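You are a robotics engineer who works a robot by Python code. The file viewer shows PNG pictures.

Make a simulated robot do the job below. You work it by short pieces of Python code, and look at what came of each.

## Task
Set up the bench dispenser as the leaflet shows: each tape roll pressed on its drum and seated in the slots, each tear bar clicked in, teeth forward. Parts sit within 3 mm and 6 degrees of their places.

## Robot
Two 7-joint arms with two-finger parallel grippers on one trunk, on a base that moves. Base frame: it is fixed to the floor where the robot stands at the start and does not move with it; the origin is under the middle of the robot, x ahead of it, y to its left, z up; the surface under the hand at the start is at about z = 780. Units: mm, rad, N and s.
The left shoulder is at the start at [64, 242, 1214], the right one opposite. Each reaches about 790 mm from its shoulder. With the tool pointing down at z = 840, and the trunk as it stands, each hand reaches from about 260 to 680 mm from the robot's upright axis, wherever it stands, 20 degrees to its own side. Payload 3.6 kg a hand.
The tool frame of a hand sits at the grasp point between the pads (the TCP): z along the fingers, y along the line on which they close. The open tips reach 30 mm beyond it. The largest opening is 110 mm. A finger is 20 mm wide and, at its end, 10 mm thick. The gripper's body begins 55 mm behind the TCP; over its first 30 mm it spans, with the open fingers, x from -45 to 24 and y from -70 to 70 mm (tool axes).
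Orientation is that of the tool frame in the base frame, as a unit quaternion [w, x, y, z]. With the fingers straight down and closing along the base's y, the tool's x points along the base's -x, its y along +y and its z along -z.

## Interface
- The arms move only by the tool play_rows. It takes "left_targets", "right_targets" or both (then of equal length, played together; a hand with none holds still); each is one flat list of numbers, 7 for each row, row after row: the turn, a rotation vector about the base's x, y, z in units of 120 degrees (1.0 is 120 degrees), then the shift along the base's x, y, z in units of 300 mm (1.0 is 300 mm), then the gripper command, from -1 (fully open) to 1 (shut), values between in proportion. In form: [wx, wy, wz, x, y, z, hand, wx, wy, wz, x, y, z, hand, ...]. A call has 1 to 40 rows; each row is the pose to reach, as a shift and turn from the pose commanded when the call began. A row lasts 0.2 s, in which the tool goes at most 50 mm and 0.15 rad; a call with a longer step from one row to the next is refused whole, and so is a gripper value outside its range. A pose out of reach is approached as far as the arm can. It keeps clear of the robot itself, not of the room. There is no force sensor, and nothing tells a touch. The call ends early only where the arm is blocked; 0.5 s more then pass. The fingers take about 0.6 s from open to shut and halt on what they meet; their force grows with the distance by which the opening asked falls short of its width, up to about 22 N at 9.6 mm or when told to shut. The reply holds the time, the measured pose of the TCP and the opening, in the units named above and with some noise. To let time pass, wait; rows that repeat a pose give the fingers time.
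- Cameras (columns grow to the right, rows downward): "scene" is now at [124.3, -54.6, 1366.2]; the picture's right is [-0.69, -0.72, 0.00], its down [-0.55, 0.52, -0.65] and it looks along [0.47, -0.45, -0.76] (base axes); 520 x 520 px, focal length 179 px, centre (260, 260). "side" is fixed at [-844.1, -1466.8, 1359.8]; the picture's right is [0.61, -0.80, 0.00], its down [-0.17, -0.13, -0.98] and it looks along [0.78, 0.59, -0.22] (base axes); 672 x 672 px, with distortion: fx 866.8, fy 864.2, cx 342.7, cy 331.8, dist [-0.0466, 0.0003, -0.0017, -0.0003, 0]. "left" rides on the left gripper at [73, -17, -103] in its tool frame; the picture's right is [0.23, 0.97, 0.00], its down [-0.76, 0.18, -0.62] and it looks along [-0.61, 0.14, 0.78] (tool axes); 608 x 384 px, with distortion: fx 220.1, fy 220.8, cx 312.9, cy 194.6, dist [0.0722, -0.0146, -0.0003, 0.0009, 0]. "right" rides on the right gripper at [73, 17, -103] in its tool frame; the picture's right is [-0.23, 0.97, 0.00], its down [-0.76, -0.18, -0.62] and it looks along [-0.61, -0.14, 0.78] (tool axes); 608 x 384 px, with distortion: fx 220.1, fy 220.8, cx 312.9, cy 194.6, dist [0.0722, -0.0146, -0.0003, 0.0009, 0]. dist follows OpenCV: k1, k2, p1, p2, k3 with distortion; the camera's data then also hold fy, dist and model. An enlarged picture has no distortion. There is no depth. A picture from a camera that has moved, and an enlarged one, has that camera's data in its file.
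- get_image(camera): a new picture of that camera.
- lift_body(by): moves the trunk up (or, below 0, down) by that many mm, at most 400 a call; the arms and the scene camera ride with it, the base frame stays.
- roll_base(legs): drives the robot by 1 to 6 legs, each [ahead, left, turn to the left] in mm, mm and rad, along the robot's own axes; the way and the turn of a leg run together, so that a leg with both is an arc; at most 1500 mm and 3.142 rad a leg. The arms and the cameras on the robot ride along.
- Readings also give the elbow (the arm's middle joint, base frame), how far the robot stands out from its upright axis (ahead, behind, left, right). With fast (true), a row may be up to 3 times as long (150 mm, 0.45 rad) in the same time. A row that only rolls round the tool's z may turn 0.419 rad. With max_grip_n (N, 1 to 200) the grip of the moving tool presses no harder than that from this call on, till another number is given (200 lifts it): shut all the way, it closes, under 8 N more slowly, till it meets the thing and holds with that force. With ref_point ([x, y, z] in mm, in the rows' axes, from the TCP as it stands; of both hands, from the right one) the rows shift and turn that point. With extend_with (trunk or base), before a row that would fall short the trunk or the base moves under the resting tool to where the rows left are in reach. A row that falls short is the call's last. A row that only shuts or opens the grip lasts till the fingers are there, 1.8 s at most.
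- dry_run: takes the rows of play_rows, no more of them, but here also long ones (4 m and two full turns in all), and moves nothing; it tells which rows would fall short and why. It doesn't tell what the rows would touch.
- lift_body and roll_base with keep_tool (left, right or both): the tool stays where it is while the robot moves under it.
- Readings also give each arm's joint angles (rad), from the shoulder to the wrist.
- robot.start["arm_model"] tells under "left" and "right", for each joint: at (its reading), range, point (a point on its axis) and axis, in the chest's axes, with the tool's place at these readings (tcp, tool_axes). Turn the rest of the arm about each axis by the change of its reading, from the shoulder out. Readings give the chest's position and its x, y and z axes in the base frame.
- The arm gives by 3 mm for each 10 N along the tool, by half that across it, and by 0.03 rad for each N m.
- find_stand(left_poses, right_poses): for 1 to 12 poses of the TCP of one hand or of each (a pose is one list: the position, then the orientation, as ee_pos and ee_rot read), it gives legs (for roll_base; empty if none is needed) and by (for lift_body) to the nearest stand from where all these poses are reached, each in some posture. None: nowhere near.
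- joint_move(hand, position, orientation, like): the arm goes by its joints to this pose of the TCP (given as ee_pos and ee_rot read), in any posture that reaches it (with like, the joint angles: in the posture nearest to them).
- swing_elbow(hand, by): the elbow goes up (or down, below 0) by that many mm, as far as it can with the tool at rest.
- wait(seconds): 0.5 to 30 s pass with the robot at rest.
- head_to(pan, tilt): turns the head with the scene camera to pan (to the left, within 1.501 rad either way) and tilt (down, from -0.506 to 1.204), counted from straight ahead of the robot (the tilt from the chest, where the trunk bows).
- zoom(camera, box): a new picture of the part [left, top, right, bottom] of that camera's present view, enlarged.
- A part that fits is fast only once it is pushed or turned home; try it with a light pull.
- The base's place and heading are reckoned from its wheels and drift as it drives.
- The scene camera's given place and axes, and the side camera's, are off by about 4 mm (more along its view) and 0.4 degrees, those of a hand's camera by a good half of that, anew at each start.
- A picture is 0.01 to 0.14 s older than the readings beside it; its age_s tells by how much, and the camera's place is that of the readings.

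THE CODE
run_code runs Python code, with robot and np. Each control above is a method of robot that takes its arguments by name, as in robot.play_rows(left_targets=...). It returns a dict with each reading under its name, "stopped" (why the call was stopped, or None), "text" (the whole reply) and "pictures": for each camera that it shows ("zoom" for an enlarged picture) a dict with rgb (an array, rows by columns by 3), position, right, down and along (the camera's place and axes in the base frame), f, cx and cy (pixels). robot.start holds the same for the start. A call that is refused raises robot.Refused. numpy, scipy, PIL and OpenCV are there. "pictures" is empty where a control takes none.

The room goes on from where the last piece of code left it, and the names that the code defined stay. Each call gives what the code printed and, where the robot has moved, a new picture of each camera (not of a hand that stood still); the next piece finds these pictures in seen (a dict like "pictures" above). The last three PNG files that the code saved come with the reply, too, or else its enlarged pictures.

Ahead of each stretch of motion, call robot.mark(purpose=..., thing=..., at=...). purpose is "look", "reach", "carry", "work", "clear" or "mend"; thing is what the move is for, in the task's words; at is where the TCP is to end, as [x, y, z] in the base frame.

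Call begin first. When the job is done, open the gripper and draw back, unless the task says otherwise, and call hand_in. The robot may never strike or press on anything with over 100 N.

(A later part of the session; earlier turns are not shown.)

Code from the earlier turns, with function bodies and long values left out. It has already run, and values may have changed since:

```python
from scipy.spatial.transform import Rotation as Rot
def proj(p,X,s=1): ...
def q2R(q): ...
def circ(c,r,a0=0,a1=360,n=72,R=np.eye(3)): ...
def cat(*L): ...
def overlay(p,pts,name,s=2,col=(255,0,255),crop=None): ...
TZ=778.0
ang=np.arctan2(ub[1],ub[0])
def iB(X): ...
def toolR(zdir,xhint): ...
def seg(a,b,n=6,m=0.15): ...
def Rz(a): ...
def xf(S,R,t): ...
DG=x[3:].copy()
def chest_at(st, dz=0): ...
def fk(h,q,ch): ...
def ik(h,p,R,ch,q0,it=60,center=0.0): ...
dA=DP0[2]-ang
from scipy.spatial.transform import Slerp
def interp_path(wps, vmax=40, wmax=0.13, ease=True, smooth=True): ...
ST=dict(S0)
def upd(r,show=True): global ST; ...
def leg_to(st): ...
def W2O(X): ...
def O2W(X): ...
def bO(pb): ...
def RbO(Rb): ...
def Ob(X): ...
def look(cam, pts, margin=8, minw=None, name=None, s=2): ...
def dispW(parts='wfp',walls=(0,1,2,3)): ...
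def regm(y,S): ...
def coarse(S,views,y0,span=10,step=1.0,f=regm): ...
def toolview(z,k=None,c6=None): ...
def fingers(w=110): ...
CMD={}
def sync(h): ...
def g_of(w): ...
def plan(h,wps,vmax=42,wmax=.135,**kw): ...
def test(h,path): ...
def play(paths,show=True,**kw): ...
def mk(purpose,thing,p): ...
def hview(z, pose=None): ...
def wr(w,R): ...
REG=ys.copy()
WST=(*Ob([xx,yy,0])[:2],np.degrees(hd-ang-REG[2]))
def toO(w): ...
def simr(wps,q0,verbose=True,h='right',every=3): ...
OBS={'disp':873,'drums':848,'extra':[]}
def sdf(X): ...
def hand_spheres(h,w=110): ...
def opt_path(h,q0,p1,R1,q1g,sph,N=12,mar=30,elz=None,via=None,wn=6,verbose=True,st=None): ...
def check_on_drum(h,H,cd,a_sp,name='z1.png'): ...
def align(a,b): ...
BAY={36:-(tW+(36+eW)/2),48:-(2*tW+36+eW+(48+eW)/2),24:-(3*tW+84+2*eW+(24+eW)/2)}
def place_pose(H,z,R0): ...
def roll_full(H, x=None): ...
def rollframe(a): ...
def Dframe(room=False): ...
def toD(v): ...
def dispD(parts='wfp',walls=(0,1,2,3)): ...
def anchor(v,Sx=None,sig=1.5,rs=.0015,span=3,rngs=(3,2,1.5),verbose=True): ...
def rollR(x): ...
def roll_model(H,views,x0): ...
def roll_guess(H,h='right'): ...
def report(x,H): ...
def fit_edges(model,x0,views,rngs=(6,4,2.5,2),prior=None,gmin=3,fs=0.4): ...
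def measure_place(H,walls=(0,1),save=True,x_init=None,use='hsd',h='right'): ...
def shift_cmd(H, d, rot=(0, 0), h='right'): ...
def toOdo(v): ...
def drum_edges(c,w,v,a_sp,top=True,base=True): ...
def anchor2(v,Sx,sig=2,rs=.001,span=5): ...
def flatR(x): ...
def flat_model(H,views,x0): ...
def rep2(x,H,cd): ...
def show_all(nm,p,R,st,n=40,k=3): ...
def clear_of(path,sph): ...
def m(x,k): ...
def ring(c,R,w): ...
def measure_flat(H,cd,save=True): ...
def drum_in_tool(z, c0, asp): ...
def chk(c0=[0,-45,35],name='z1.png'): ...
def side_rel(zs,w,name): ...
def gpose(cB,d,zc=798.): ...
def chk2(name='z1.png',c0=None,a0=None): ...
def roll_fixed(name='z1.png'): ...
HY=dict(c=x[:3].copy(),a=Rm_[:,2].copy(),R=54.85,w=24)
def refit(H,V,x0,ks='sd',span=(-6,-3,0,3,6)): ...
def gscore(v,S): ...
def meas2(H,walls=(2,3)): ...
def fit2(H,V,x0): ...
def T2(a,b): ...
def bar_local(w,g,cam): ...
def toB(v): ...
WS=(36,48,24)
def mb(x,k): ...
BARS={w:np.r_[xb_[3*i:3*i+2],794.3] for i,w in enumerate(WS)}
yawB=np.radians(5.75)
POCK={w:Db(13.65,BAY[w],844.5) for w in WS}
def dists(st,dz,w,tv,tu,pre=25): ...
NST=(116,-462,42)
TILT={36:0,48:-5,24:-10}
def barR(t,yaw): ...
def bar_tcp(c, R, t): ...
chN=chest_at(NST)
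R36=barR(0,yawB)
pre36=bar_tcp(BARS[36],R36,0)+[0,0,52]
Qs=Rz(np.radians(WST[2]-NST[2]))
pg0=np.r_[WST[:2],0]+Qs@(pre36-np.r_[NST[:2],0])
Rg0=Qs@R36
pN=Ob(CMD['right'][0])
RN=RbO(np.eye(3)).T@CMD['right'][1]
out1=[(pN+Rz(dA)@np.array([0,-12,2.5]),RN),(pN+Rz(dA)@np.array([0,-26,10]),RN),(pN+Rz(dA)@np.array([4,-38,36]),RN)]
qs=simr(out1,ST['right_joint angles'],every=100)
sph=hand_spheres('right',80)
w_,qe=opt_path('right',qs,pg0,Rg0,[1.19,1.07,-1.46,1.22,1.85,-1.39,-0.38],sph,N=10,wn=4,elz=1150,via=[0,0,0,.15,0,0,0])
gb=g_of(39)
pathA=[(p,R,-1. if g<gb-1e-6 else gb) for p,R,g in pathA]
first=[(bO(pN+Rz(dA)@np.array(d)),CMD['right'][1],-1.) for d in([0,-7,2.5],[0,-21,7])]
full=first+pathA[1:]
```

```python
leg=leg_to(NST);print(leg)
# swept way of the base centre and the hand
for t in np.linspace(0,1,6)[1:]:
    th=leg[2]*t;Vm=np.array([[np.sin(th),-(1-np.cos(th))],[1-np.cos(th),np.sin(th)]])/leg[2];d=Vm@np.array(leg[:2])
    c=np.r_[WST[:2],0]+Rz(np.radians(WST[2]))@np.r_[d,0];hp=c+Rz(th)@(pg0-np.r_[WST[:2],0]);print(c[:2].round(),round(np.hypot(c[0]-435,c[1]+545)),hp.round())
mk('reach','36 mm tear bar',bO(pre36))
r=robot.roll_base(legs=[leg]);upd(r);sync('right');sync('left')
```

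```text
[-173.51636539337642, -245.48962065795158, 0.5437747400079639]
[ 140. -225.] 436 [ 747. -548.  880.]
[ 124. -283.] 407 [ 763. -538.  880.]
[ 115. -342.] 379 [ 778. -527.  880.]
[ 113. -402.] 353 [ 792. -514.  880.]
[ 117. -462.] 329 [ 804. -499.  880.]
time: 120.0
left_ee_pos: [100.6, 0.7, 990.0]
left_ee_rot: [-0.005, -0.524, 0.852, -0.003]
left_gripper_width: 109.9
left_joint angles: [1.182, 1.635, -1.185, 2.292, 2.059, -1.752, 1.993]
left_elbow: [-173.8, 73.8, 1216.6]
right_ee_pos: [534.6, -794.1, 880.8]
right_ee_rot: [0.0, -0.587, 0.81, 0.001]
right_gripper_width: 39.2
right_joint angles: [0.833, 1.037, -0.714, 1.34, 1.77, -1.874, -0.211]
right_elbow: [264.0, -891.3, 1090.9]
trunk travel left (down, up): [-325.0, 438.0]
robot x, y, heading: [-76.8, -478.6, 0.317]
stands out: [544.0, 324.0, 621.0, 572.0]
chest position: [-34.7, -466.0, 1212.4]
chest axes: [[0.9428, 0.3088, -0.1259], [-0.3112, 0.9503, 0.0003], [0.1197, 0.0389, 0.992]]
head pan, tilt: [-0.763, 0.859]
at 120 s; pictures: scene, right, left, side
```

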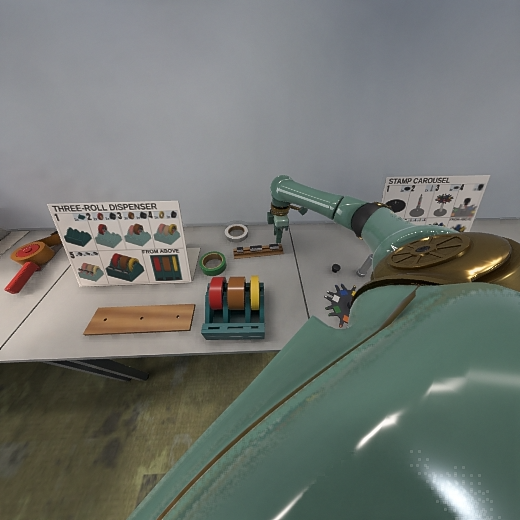

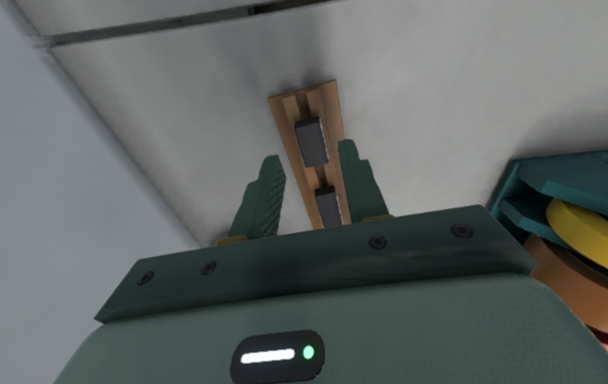

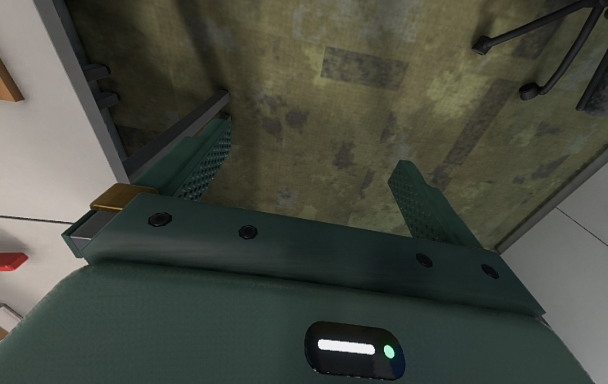

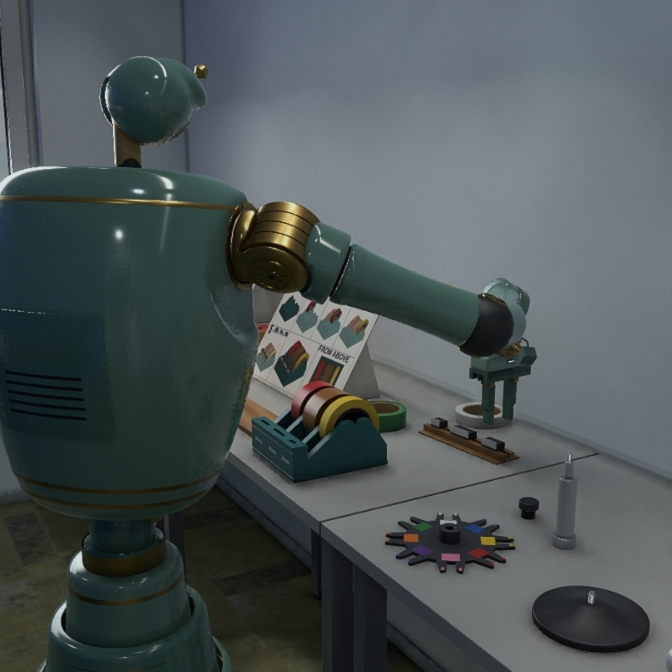

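```python
Sd_=dispW('wfp',(0,1,2,3))
vs=look('scene',W2O(Sd_[0]),margin=8);vr_=look('scene',np.array([bO([u,v,z]) for u in(770,825) for v in(-320,-545) for z in(790,812)]),margin=4)
def barsW(cam_b,which=WS):
    L=[]
    for w in which:
        R=Rz(yawB);c=BARS[w]+[0,0,.8];cam=R.T@(cam_b-c);cam[1]=np.sign(cam[1])*100 if abs(cam[1])>60 else 0
        L.append(xf(bar_local(w,(21.36,13,3.07),cam),R,c))
    S=cat(*L);return np.array([iB(p) for p in S[0]]),np.array([iB(p) for p in S[1]])
Sb_=barsW(Ob(vr_['position']),(48,24))
y0=coarse(dispW('fp'),{'s':vs},REG,12,1.);print(y0)
SS={'s':cat(dispW('fp'),dispW('w')),'b':Sb_}
y1=coarse(Sb_,{'b':vr_},y0,6,.5);print('bars alone',y1)
y,q=fit_edges(lambda y,k:regm(np.r_[y[:3],0],SS[k]),y0[:3],{'s':vs},rngs=(5,4,3,2,2),gmin=2);print(y,q)
y,q=fit_edges(lambda y,k:regm(np.r_[y[:3],0],SS[k]),y,{'s':vs,'b':vr_},rngs=(5,4,3,2,2),gmin=2);print(y,q)
overlay(vs,regm(np.r_[y,0],SS['s'])[0],'z1.png',2);overlay(vr_,regm(np.r_[y,0],SS['b'])[0],'z2.png',2)
```

```text
[-0.14 -8.65 -0.    0.  ]
bars alone [-0.14 -8.15 -0.    0.  ]
[-0.33 -8.93 -0.  ] (np.float64(0.37265582688180376), np.float64(0.7341269841269841), 252)
[-0.47 -8.78 -0.  ] (np.float64(0.4204981186628545), np.float64(0.716012084592145), 331)
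at 120 s; pictures: z1.png, z2.png
```

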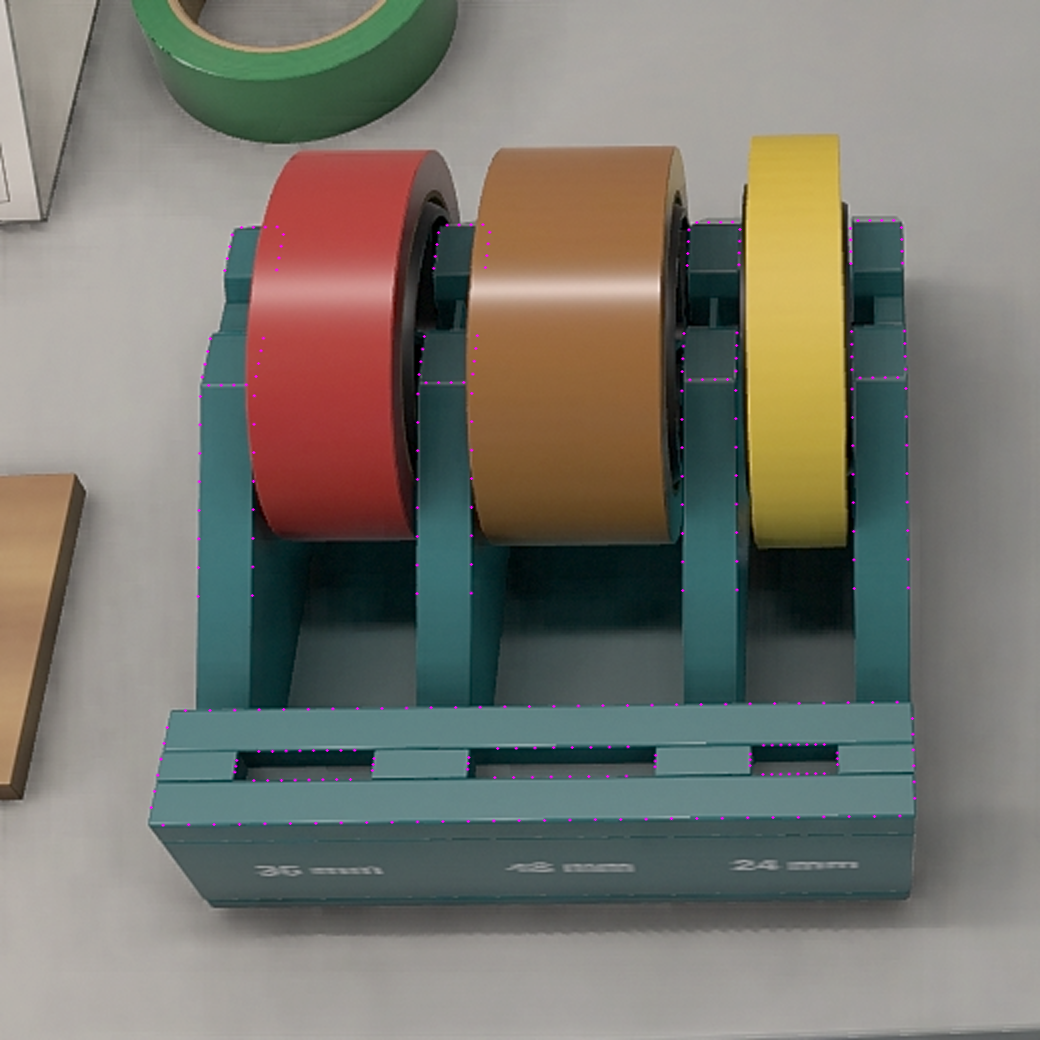

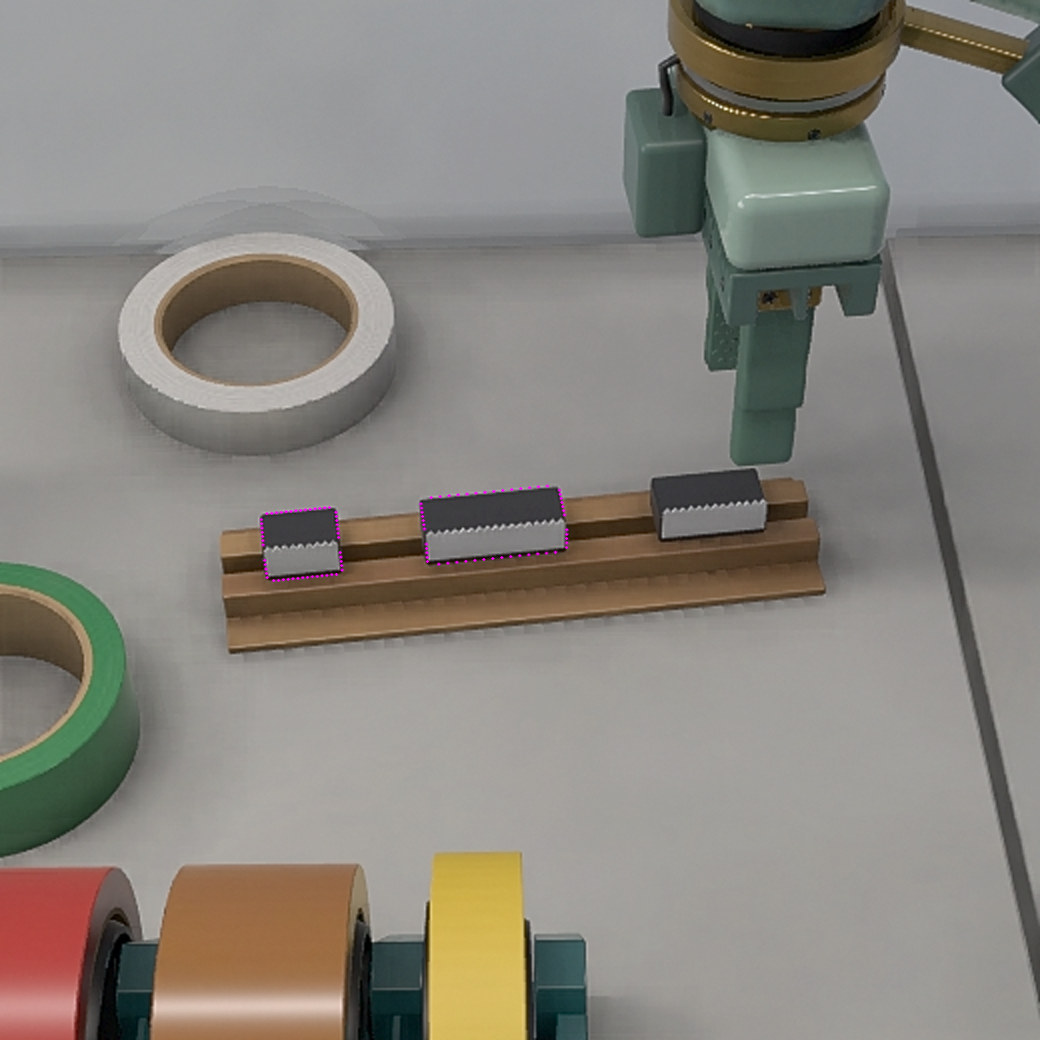

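```python
REG=np.r_[y,0];xy_=ST['robot x, y, heading'];c_=Ob([xy_[0],xy_[1],0]);WST=(c_[0],c_[1],np.degrees(xy_[2]-ang-REG[2]));print(REG,np.degrees(REG[2]),WST)
GB=(21.4,13.0,3.1)
def bar_edges(w,cam,g=GB):
    D,Hh,e=g;L=(w+e)/2;d=D/2
    E=[seg([d,-L,Hh],[d,L,Hh],16,.06),seg([-d+2,L,Hh],[d,L,Hh],10,.08),seg([-d+2,-L,Hh],[d,-L,Hh],10,.08)]
    if cam[1]<-L: E+=[seg([-d,-L,0],[d,-L,0],10,.1),seg([d,-L,0],[d,-L,Hh],6),seg([-d,-L,0],[-d,-L,Hh],6)]
    if cam[0]<-d-5: E+=[seg([-d,-L,0],[-d,L,0],14,.08)]
    return cat(*E)
def see_bar(w,name='z1.png'):
    c0=BARS[w]+[0,0,.8];z=look('right',np.array([bO(c0+[a,b,c]) for a in(-22,22) for b in(-w/2-14,w/2+14) for c in(0,15)]));v=toB(hview(z))
    cam=Rz(yawB).T@(v['position']-c0);S=bar_edges(w,cam);m=lambda x,k:xf(S,Rz(x[3]),x[:3])
    y0=coarse(m(np.r_[c0,yawB],0),{'v':v},[0,0,0,0],8,.5,f=lambda y,S_:xf(S_,np.eye(3),[y[0],y[1],y[3]]))
    x,q=fit_edges(m,np.r_[c0+[y0[0],y0[1],0],yawB],{'v':v},rngs=(5,4,3,2),gmin=2,fs=1.,prior=lambda x:np.array([(x[2]-c0[2])/.5]))
    print('bar',x[:3],'vs true',x[:3]-c0,'yaw',np.degrees(x[3]),q,'cam',cam.round());overlay(v,m(x,0)[0],name,2);return x
xbar=see_bar(36);print(Ob(CMD['right'][0]),RbO(np.eye(3)).T@CMD['right'][1])
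```

```text
[-0.47 -8.78 -0.    0.  ] -0.04807620426314924 (np.float64(114.44183292787628), np.float64(-462.4350298570357), np.float64(41.32355768761113))
bar [ 800.92 -500.18  794.96] vs true [-2.08  0.38 -0.14] yaw 5.305889880586802 (np.float64(0.022674724304939293), np.float64(0.9435897435897436), 195) cam [-23. -84. 187.]
[ 800.66 -512.04  880.8 ] [[ 0.09 -1.   -0.  ]
 [-1.   -0.09  0.  ]
 [-0.    0.   -1.  ]]
at 120 s; pictures: z1.png
```

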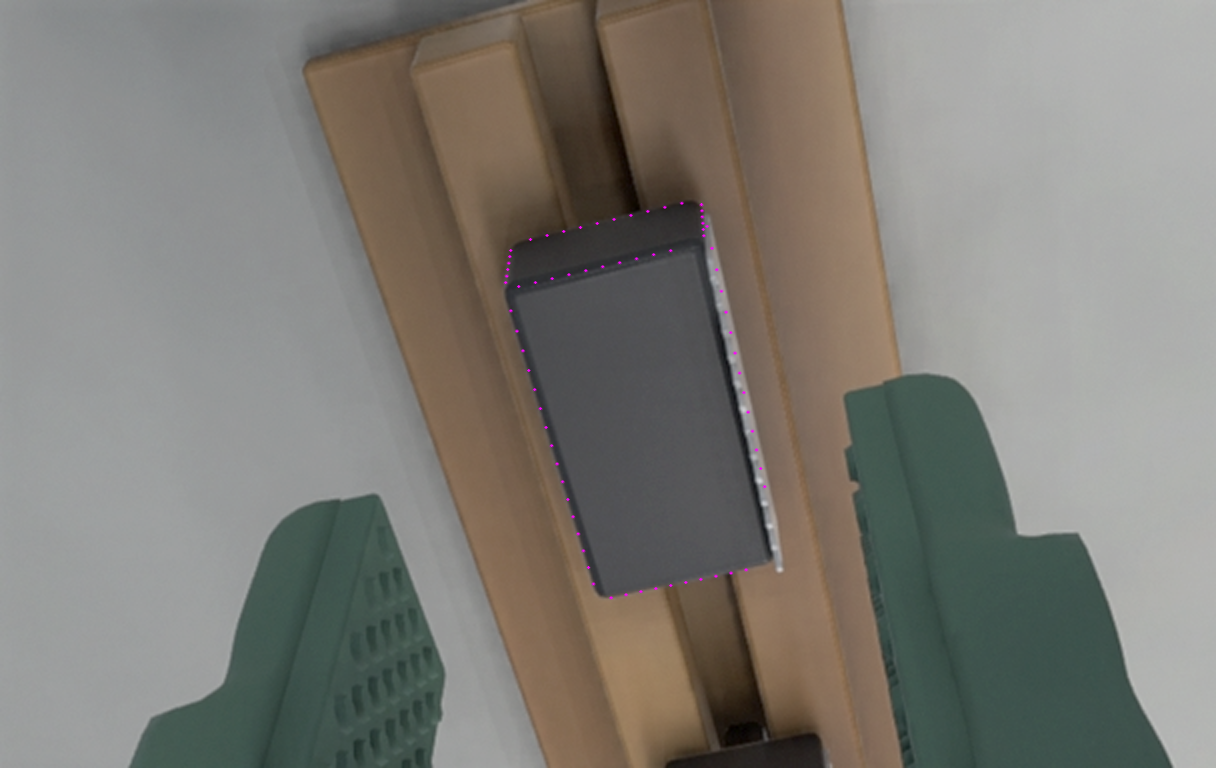

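```python
Rb36=barR(0,np.radians(5.55));pgb=np.r_[xbar[:2]+[-.35,0],827.8]
mk('reach','36 mm tear bar',bO(pgb))
path=plan('right',toO([(pgb+[0,-2,32],Rb36,gb),(pgb+[0,0,14],Rb36,gb),(pgb,Rb36,gb)]),vmax=16)
r=play({'right':path})
def bar_in_tool(w,c0,R0,name='z1.png',prior=(3,3,1.5,.03,.02,.03),g=GB):
    RT=q2R(ST['right_ee_rot']);pT=CMD['right'][0]
    box=np.array([[a,b,c] for a in(-24,24) for b in(-w/2-12,w/2+12) for c in(-12,15)])@R0.T+c0
    z=look('right',box@RT.T+pT);tv=toolview(z);cam=R0.T@(tv['position']-c0);S=bar_edges(w,cam,g)
    m=lambda x,k:xf(S,R0@Rot.from_rotvec(x[3:]).as_matrix(),x[:3])
    y0=coarse(m(np.r_[c0,0,0,0],0),{'v':tv},[0,0,0,0],4,.4,f=lambda y,S_:xf(S_,np.eye(3),[y[0],y[1],y[3]]));c1=c0+[y0[0],y0[1],0]
    x,q=fit_edges(m,np.r_[c1,0,0,0],{'v':tv},rngs=(5,4,3,2),gmin=2,fs=1.,prior=lambda x:(x-np.r_[c1,0,0,0])/np.array(prior))
    print('bar in tool',x[:3],np.degrees(x[3:]),q);overlay(tv,np.r_[m(x,0)[0],fingers(ST['right_gripper_width'])[0]],name,2);return x[:3],R0@Rot.from_rotvec(x[3:]).as_matrix()
Rbt=Rb36.T@Rz(np.radians(5.55));cbt,Rbt1=bar_in_tool(36,Rb36.T@(xbar[:3]-pgb),Rbt)
zs=look('side',O2W(np.array([bO(BARS[36]+[a,b,c]) for a in(-25,25) for b in(-25,25) for c in(-10,40)])),name='z2.png',s=1.5)
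```

```text
right rows 5 t 122.0 at [ 799.99 -502.1   827.8 ] err [-0.58 -1.91  0.  ] rot err deg [ 0.12  0.2  -0.21] w 39.2 elbow [ 585.46 -686.32 1066.2 ] q [0.789, 0.942, -0.723, 1.225, 1.644, -1.747, -0.314] chest z 1212.6
bar in tool [-0.62 -0.41 32.31] [-2.91  0.72  0.01] (np.float64(0.029288969989473737), np.float64(0.9785407725321889), 932)
at 122 s; pictures: scene, right, side, z1.png, z2.png
```

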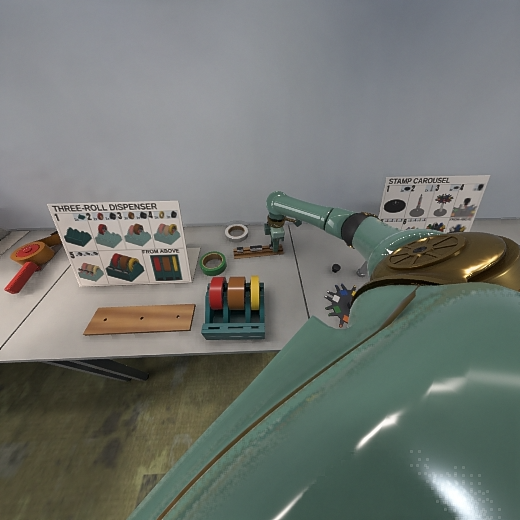

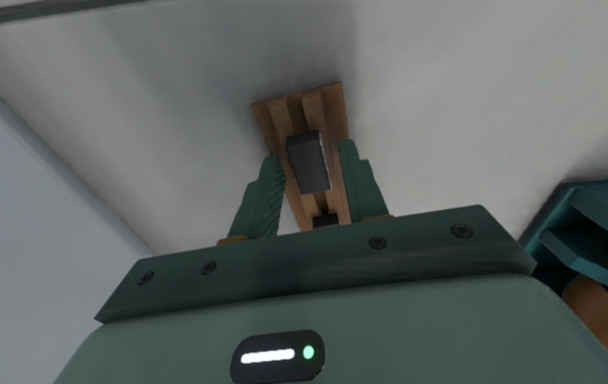

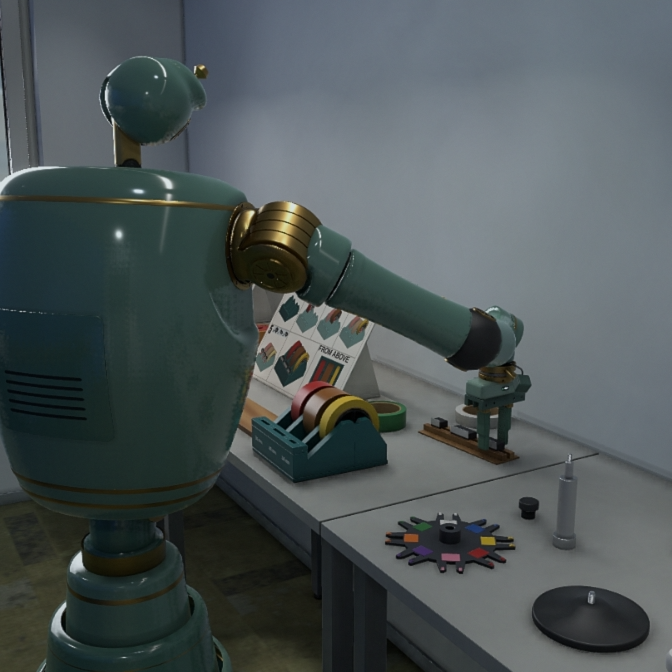

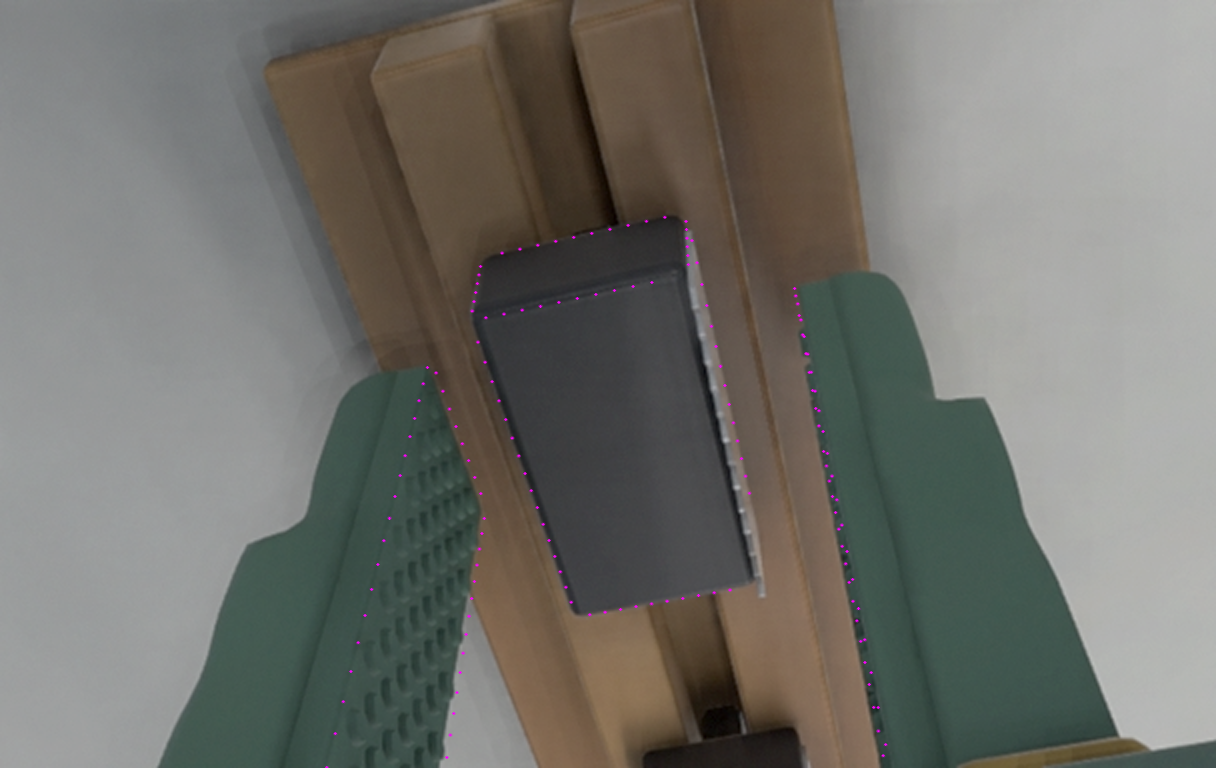

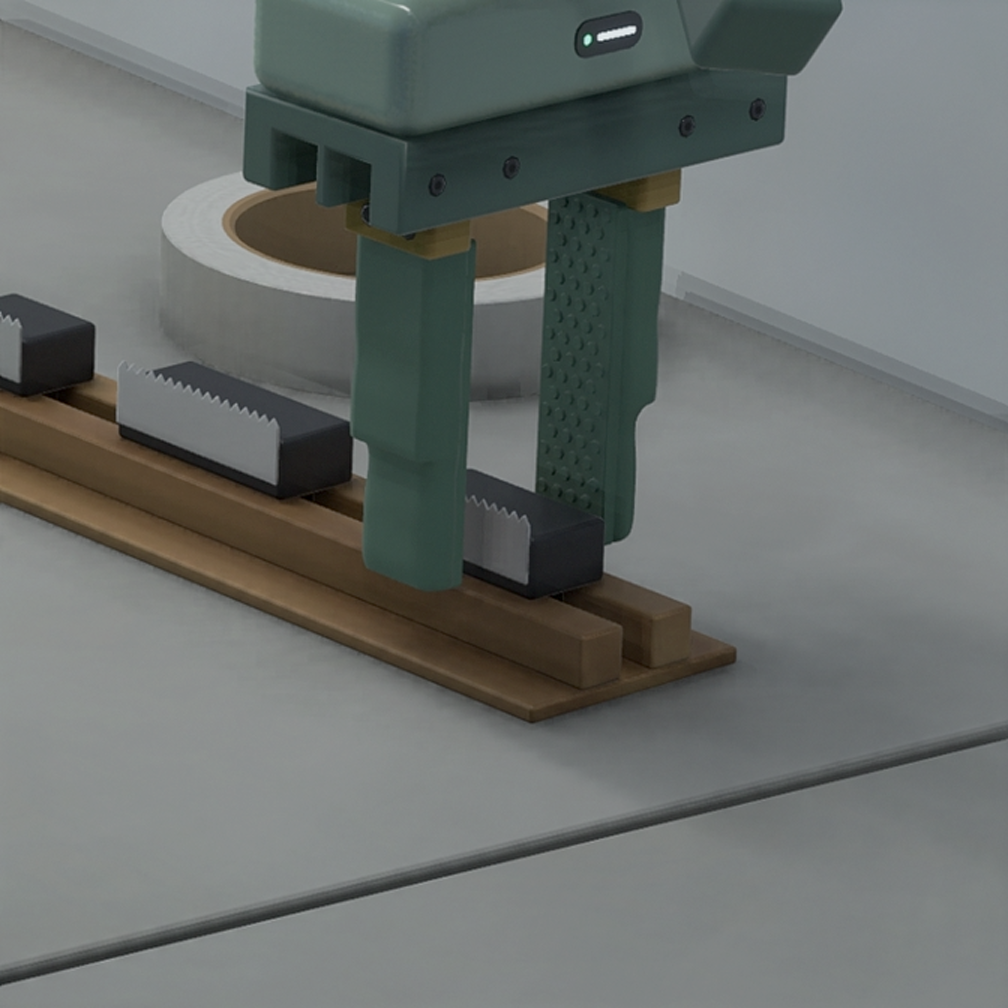

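```python
r=play({'right':[(CMD['right'][0],CMD['right'][1],1.)]})
if 18<ST['right_gripper_width']<25:
    mk('carry','36 mm tear bar',bO(POCK[36]+[0,0,33.5]))
    r=play({'right':plan('right',toO([(pgb+[0,0,30],Rb36,1.)]),vmax=13)})
    cbt,Rbt1=bar_in_tool(36,cbt,Rbt)
    pbar=Ob(CMD['right'][0]+q2R(ST['right_ee_rot'])@cbt)
    box=np.array([bO(pbar+[a,b,c]) for a in(-25,25) for b in(-25,25) for c in(-15,25)])
    zsd=look('side',O2W(box),name='z2.png',s=2);zsc=look('scene',box,name='z3.png',s=2)
```

```text
right rows 1 t 122.6 at [ 800.36 -501.94  828.3 ] err [-0.21 -1.75  0.5 ] rot err deg [ 0.12  0.2  -0.21] w 21.7 elbow [ 585.39 -688.96 1066.5 ] q [0.791, 0.942, -0.723, 1.225, 1.644, -1.749, -0.312] chest z 1212.6
right rows 4 t 123.7 at [ 799.21 -499.49  860.1 ] err [-1.36  0.69  2.3 ] rot err deg [ 0.12  0.2  -0.21] w 21.7 elbow [ 589.39 -699.32 1080.4 ] q [0.82, 0.983, -0.723, 1.293, 1.709, -1.827, -0.244] chest z 1212.6
bar in tool [-1.79 -0.44 33.79] [-0.17 -0.03 -0.23] (np.float64(0.011839222292755814), np.float64(0.9891304347826086), 920)
at 124 s; pictures: scene, right, side, z1.png, z2.png, z3.png
```

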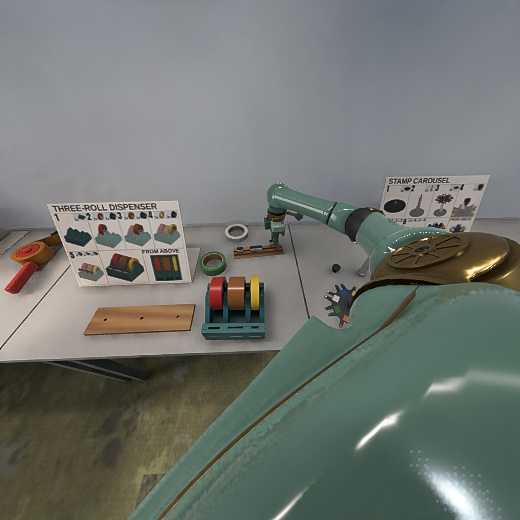

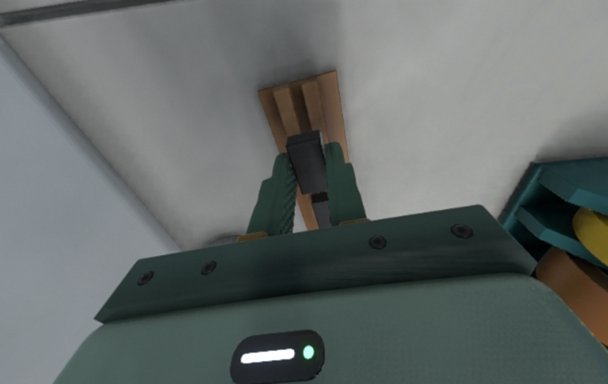

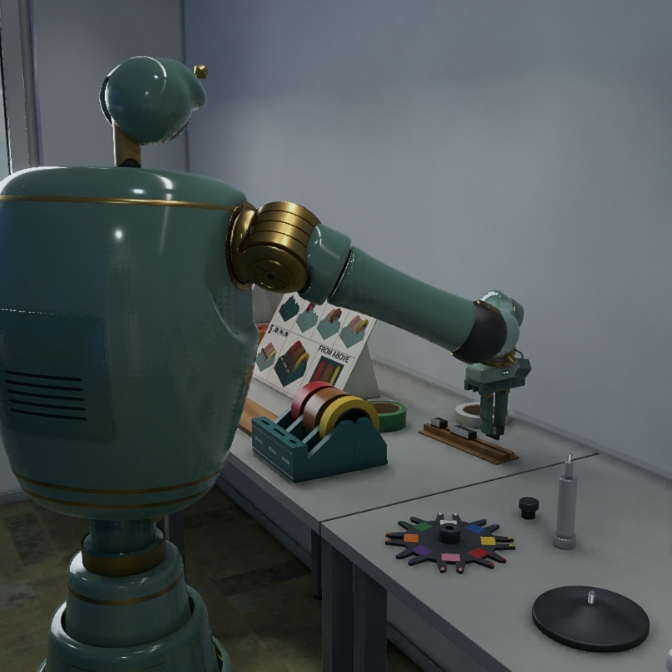

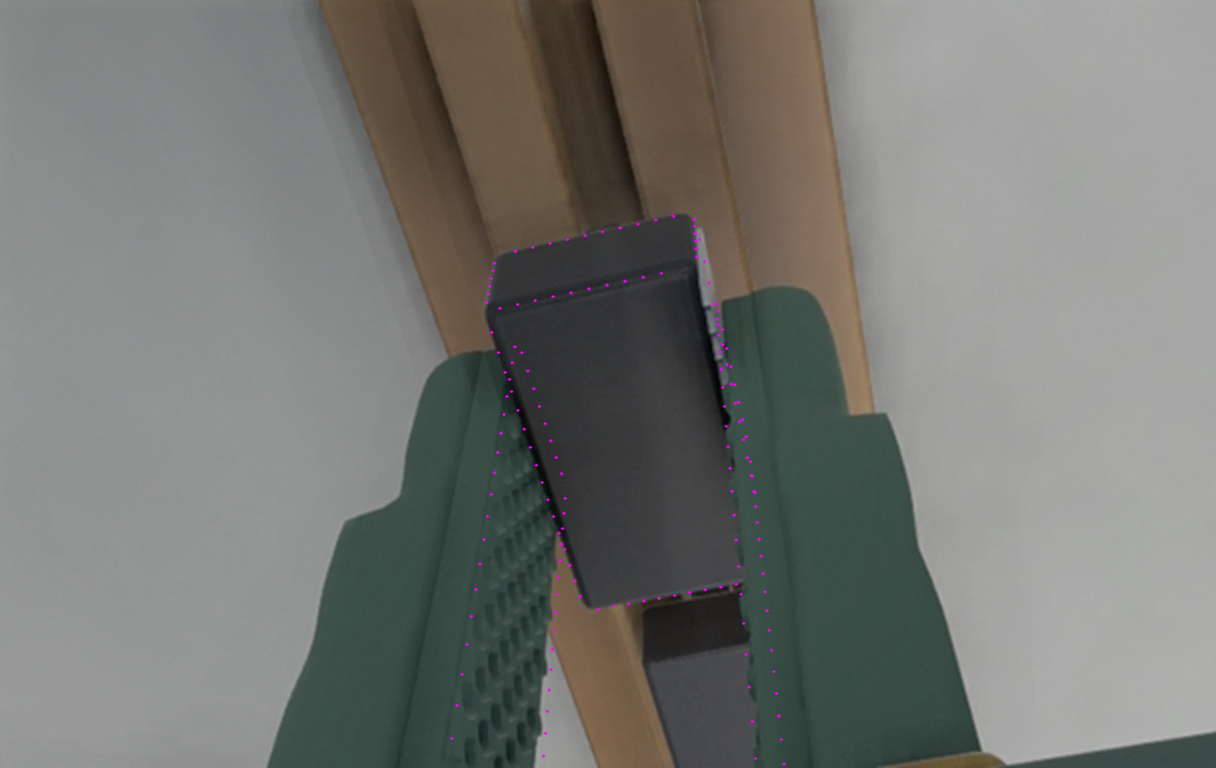

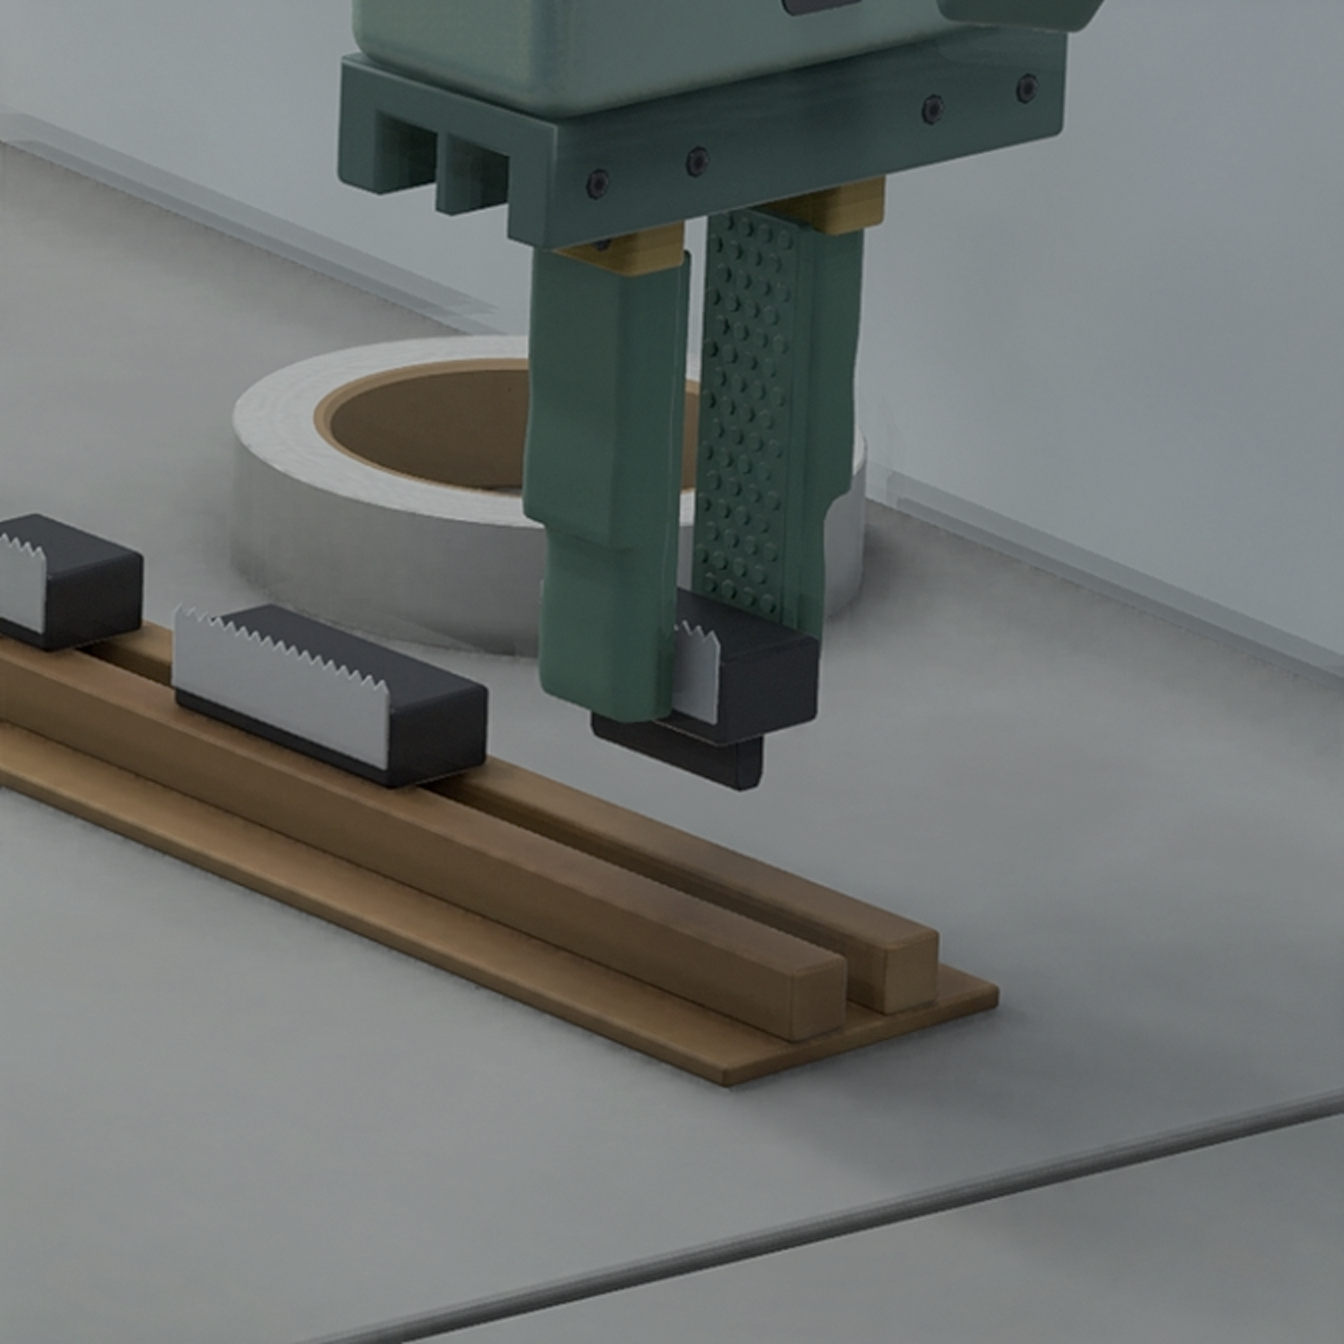

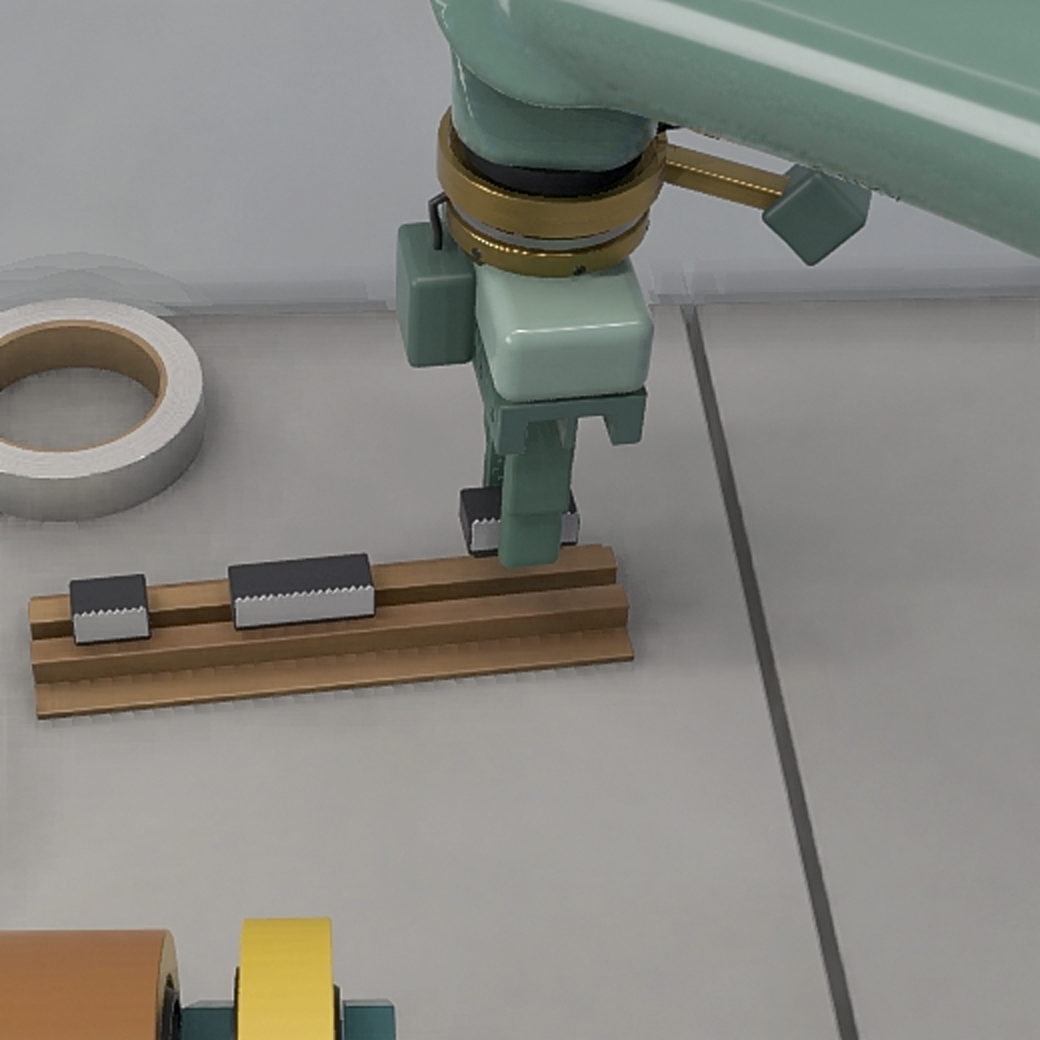

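```python
HBAR=dict(c=cbt.copy(),R=Rbt.copy(),w=36)
def bar_place(H,h):
    R=Rz(dA)@H['R'].T;return POCK[H['w']]+[0,0,h]-R@H['c'],R
OFFB=np.array([-1.,0.,-1.])  # commanded minus true, as seen at the rail
pp,Rp_=bar_place(HBAR,19);pp=pp+OFFB;print(pp)
def Rmix(Ra,Rb,t): return Slerp([0,1],Rot.from_matrix([Ra,Rb]))(t).as_matrix()
wps=[(np.array([745.,-468,915]),Rmix(Rb36,Rp_,.2)),(np.array([625.,-400,972]),Rmix(Rb36,Rp_,.55)),(np.array([515.,-336,978]),Rmix(Rb36,Rp_,.9)),(pp+[12,-7,45],Rp_),(pp,Rp_)]
sphB=hand_spheres('right',22)+[([x,0,34],13) for x in(-14,0,14)]
qe=simr(wps,ST['right_joint angles'],every=4)
path=plan('right',toO(wps),vmax=42);t=test('right',path);cl=clear_of(path,sphB);print(t,cl)
if 'every row' in t[1] and min(cl[:-1])>8:
    r=play({'right':path})
```

```text
[ 434.4  -293.47  896.29]
[ 785. -492.  877.] [-0.  0. -1.] [ 0.83  1.02 -0.73  1.4   1.76 -1.88 -0.14] e 0 wr [ 785. -492. 1067.] el [ 590. -705. 1086.] lf 281 to 180
[ 715. -451.  935.] [ 0. -0. -1.] [ 0.91  1.08 -0.81  1.75  1.93 -2.05  0.3 ] e 0 wr [ 715. -451. 1125.] el [ 596. -714. 1107.] lf 252 to 185
[ 635. -405.  971.] [ 0. -0. -1.] [ 1.06  1.03 -0.94  2.01  2.07 -2.19  0.74] e 0 wr [ 635. -406. 1161.] el [ 607. -690. 1116.] lf 248 to 186
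[ 549. -355.  977.] [ 0. -0. -1.] [ 1.19  0.85 -1.12  2.15  2.13 -2.25  1.15] e 0 wr [ 549. -355. 1167.] el [ 618. -631. 1112.] lf 265 to 180
[ 464. -310.  959.] [ 0.  0. -1.] [ 1.23  0.6  -1.28  2.18  2.06 -2.24  1.46] e 0 wr [ 464. -310. 1149.] el [ 610. -554. 1095.] lf 297 to 161
[ 434. -293.  896.] [ 0.  0. -1.] [ 1.06  0.5  -1.32  2.1   1.82 -2.21  1.43] e 0 wr [ 434. -294. 1086.] el [ 581. -540. 1044.] lf 285 to 143
(13, 'every row is in reach') [15, 43, 65, 71, 45, 28, 20, 22, 23, 16, 15, 20, 3]
right rows 13 t 126.8 at [ 437.68 -295.11  896.3 ] err [ 3.28 -1.65  0.01] rot err deg [0.29 0.22 0.16] w 21.7 elbow [ 582.68 -543.29 1045.4 ] q [1.065, 0.513, -1.326, 2.107, 1.82, -2.187, 1.417] chest z 1212.1
at 127 s; pictures: scene, right, side
```

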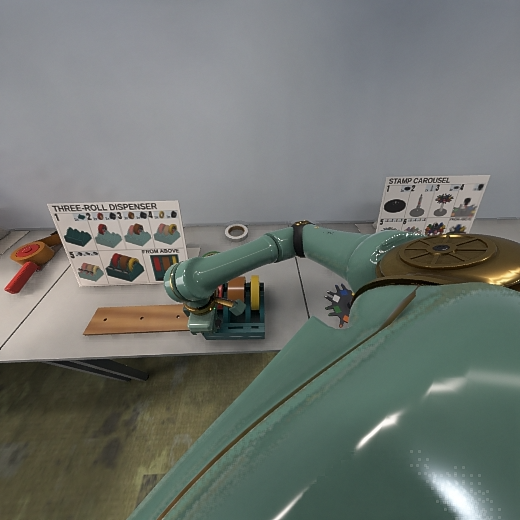

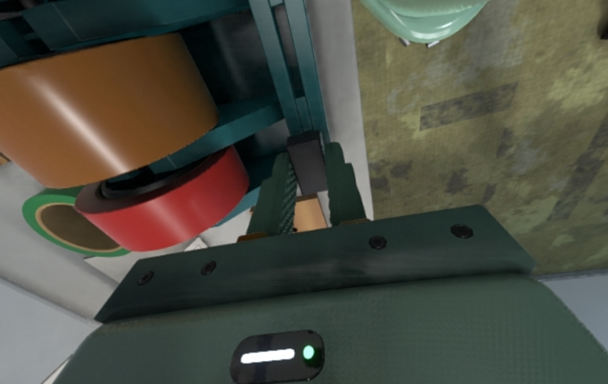

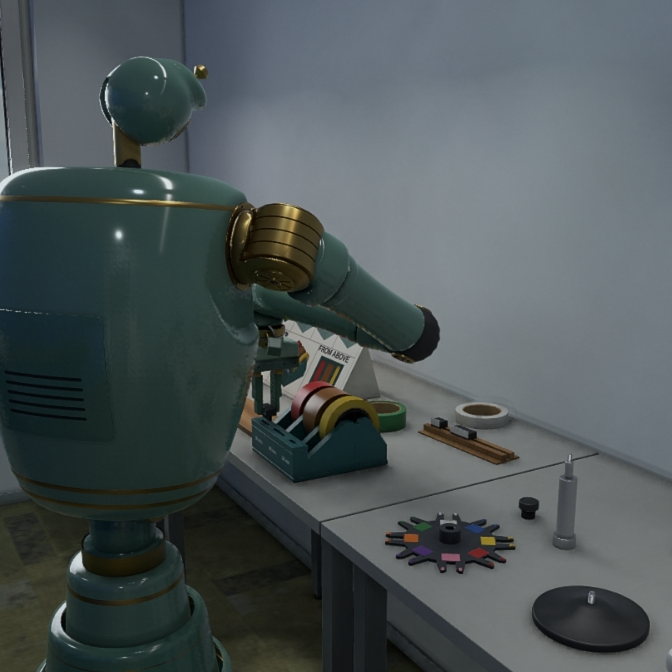

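```python
def wall_edges(w_hide=None,done=()):
    t,e,sa,zt,zf,fa,fb=DG;W=4*t+108+3*e;z=TZ+zf;L=[]
    L+=[seg([0,0,z],[0,-W,z],70,.01),seg([27.3,0,z],[27.3,-W,z],70,.01),seg([0,-W,z],[27.3,-W,z],10),seg([0,0,z],[27.3,0,z],10)]
    for w in WS:
        if w in done: continue
        c=BAY[w];h=(w-3)/2
        L+=[seg([10.15,c-h,z],[10.15,c+h,z],14,.06),seg([17.15,c-h,z],[17.15,c+h,z],14,.06),seg([10.15,c-h,z],[17.15,c-h,z],8,.2),seg([10.15,c+h,z],[17.15,c+h,z],8,.2)]
    return cat(*L)
def hidden(P,cam,boxes):
    out=np.zeros(len(P),bool)
    for R,c,h in boxes:
        o=(cam-c)@R;d=(P-cam)@R
        with np.errstate(divide='ignore',invalid='ignore'): t1=(-np.array(h)-o)/d;t2=(np.array(h)-o)/d
        lo=np.minimum(t1,t2).max(1);hi=np.maximum(t1,t2).min(1);out|=(lo<hi)&(lo<1-1.5/np.linalg.norm(d,axis=1))&(hi>0)
    return out
def vis(S,v,boxes):
    uv=proj(v,S[0]);H_,W_=v['rgb'].shape[:2];ok=~hidden(S[0],v['position'],boxes)&(uv[:,0]>6)&(uv[:,0]<W_-6)&(uv[:,1]>6)&(uv[:,1]<H_-6)&(((S[0]-v['position'])@v['along'])>20)
    return S[0][ok],S[1][ok]
def hand_boxes(RT,pT,w,m=1.2):
    return [(RT,pT+RT@[0,s*(w/2+5.5),-12],[10+m,5.5+m*.4,43+m]) for s in(-1,1)]+[(RT,pT+RT@[0,s*(w/2+8),-25],[10+m,8,33]) for s in(-1,1)]+[(RT,pT+RT@[0,0,-85],[26,66,31])]
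def tongue_edges(w,tg=(6,4,10.5,1.2)):
    t,e,dp,chm=tg;h=(w-e)/2;t/=2
    return cat(seg([-t,h,-4],[-t,h,-dp+chm],6,.1),seg([t,-h,-2],[t,-h,-dp+chm],7,.1),seg([-t+chm,h-chm,-dp],[-t+chm,-h+chm,-dp],14,.06))
DONE=[]
def meas_bar(H,off=np.zeros(3),save=True,tongue=True):
    w=H['w'];R,t=Dframe();RT=R.T@q2R(ST['right_ee_rot']);pT=R.T@(CMD['right'][0]-t)+off;c0=pT+RT@H['c'];R0=RT@H['R']
    box=np.array([[a,BAY[w]+b,z] for a in(-6,33) for b in(-w/2-62,w/2+8) for z in(844,c0[2]+14)]);box[:,1]=np.maximum(box[:,1],-190)
    zh=look('right',box@R.T+t);vh=toD(hview(zh));vh['position']=vh['position']+off
    box2=np.array([[a,b,z] for a in(-3,45) for b in(BAY[w]+45,BAY[w]-75) for z in(835,885)])
    vd=anchor(look('side',O2W(box2@R.T+t)),sig=.7,rs=.0005,verbose=False)
    bx=hand_boxes(RT,pT,ST['right_gripper_width'])+[(R0,c0+R0@[0,0,7],[13,w/2+4,8.5])]
    Sx=vis(wall_edges(done=DONE),vh,bx+[(np.eye(3),np.array([13.65,BAY[d],852]),[12.5,d/2+3,10]) for d in DONE]);vh0=vh
    vh=anchor(dict(vh,D=1),Sx,sig=2,rs=.002,span=5,rngs=(5,4,3,2))
    dp=vh['position']-vh0['position'];c0=c0+dp;pT=pT+dp;V={'h':vh,'d':vd};hb=hand_boxes(RT,pT,ST['right_gripper_width'],.6)
    S={}
    for k,v in V.items():
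        cam=R0.T@(v['position']-c0);s=bar_edges(w,cam)
        if k=='d' and tongue: s=cat(s,tongue_edges(w))
        sw=xf(s,R0,c0);sv=vis(sw,v,hb+[(np.eye(3),np.array([13.65,-90,820.]),[13.65,91,24.5])]);S[k]=xf((sv[0]-c0,sv[1]-c0),R0.T,np.zeros(3))
    m=lambda x,k:xf(S[k],Rot.from_rotvec(x[3:]).as_matrix()@R0,x[:3])
    x0=np.r_[c0,0,0,0];ray_=c0-vh['position'];ray_/=np.linalg.norm(ray_);gd=gscore(vd,0);P1=m(x0,'d')[0]
    tt=max(np.arange(-4,4.1,.2),key=lambda t_:gd(P1+t_*ray_));x1=x0+np.r_[tt*ray_,0,0,0]
    x,q=fit_edges(m,x1,V,rngs=(4,3,2,2),gmin=2,fs=1.,prior=lambda x:(x-x1)/np.array([3,3,3,.01,.01,.01]))
    Rb=Rot.from_rotvec(x[3:]).as_matrix()@R0;rv=np.degrees(Rot.from_matrix(Rb).as_rotvec());tip=x[:3]+Rb@[0,0,-10.5]
    print('hand only: da %.2f db %.2f h %.2f'%(c0[0]-13.65,c0[1]-BAY[w],c0[2]-.5-844.5),'ray shift %.1f'%tt,'true-cmd',(off+dp).round(2))
    print('both: da %.2f db %.2f h %.2f  tip da %.2f db %.2f  rot'%(x[0]-13.65,x[1]-BAY[w],x[2]-.5-844.5,tip[0]-13.65,tip[1]-BAY[w]),rv.round(2),q)
    if save:
        overlay(vh,np.r_[m(x,'h')[0],Sx[0]],'z1.png',2);overlay(vd,np.r_[m(x,'d')[0],wall_edges(done=DONE)[0]],'z2.png',2)
    return x,Rb,off+dp,V
xq,Rq_,offb,V=meas_bar(HBAR,np.array([3,-1,0.]))
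```

```text
anchor r [0.12 2.01 2.15] [-0.   -0.01  0.02] (np.float64(0.006693806162228304), np.float64(0.9872340425531915), 940)
hand only: da 1.74 db -2.87 h 15.36 ray shift -3.0 true-cmd [ 2.88 -3.01 -2.15]
both: da 1.49 db -3.53 h 17.72  tip da 1.55 db -3.50  rot [ 0.12 -0.33  0.19] (np.float64(0.022185570141811047), np.float64(0.9834881320949432), 969)
at 127 s; pictures: z1.png, z2.png
```

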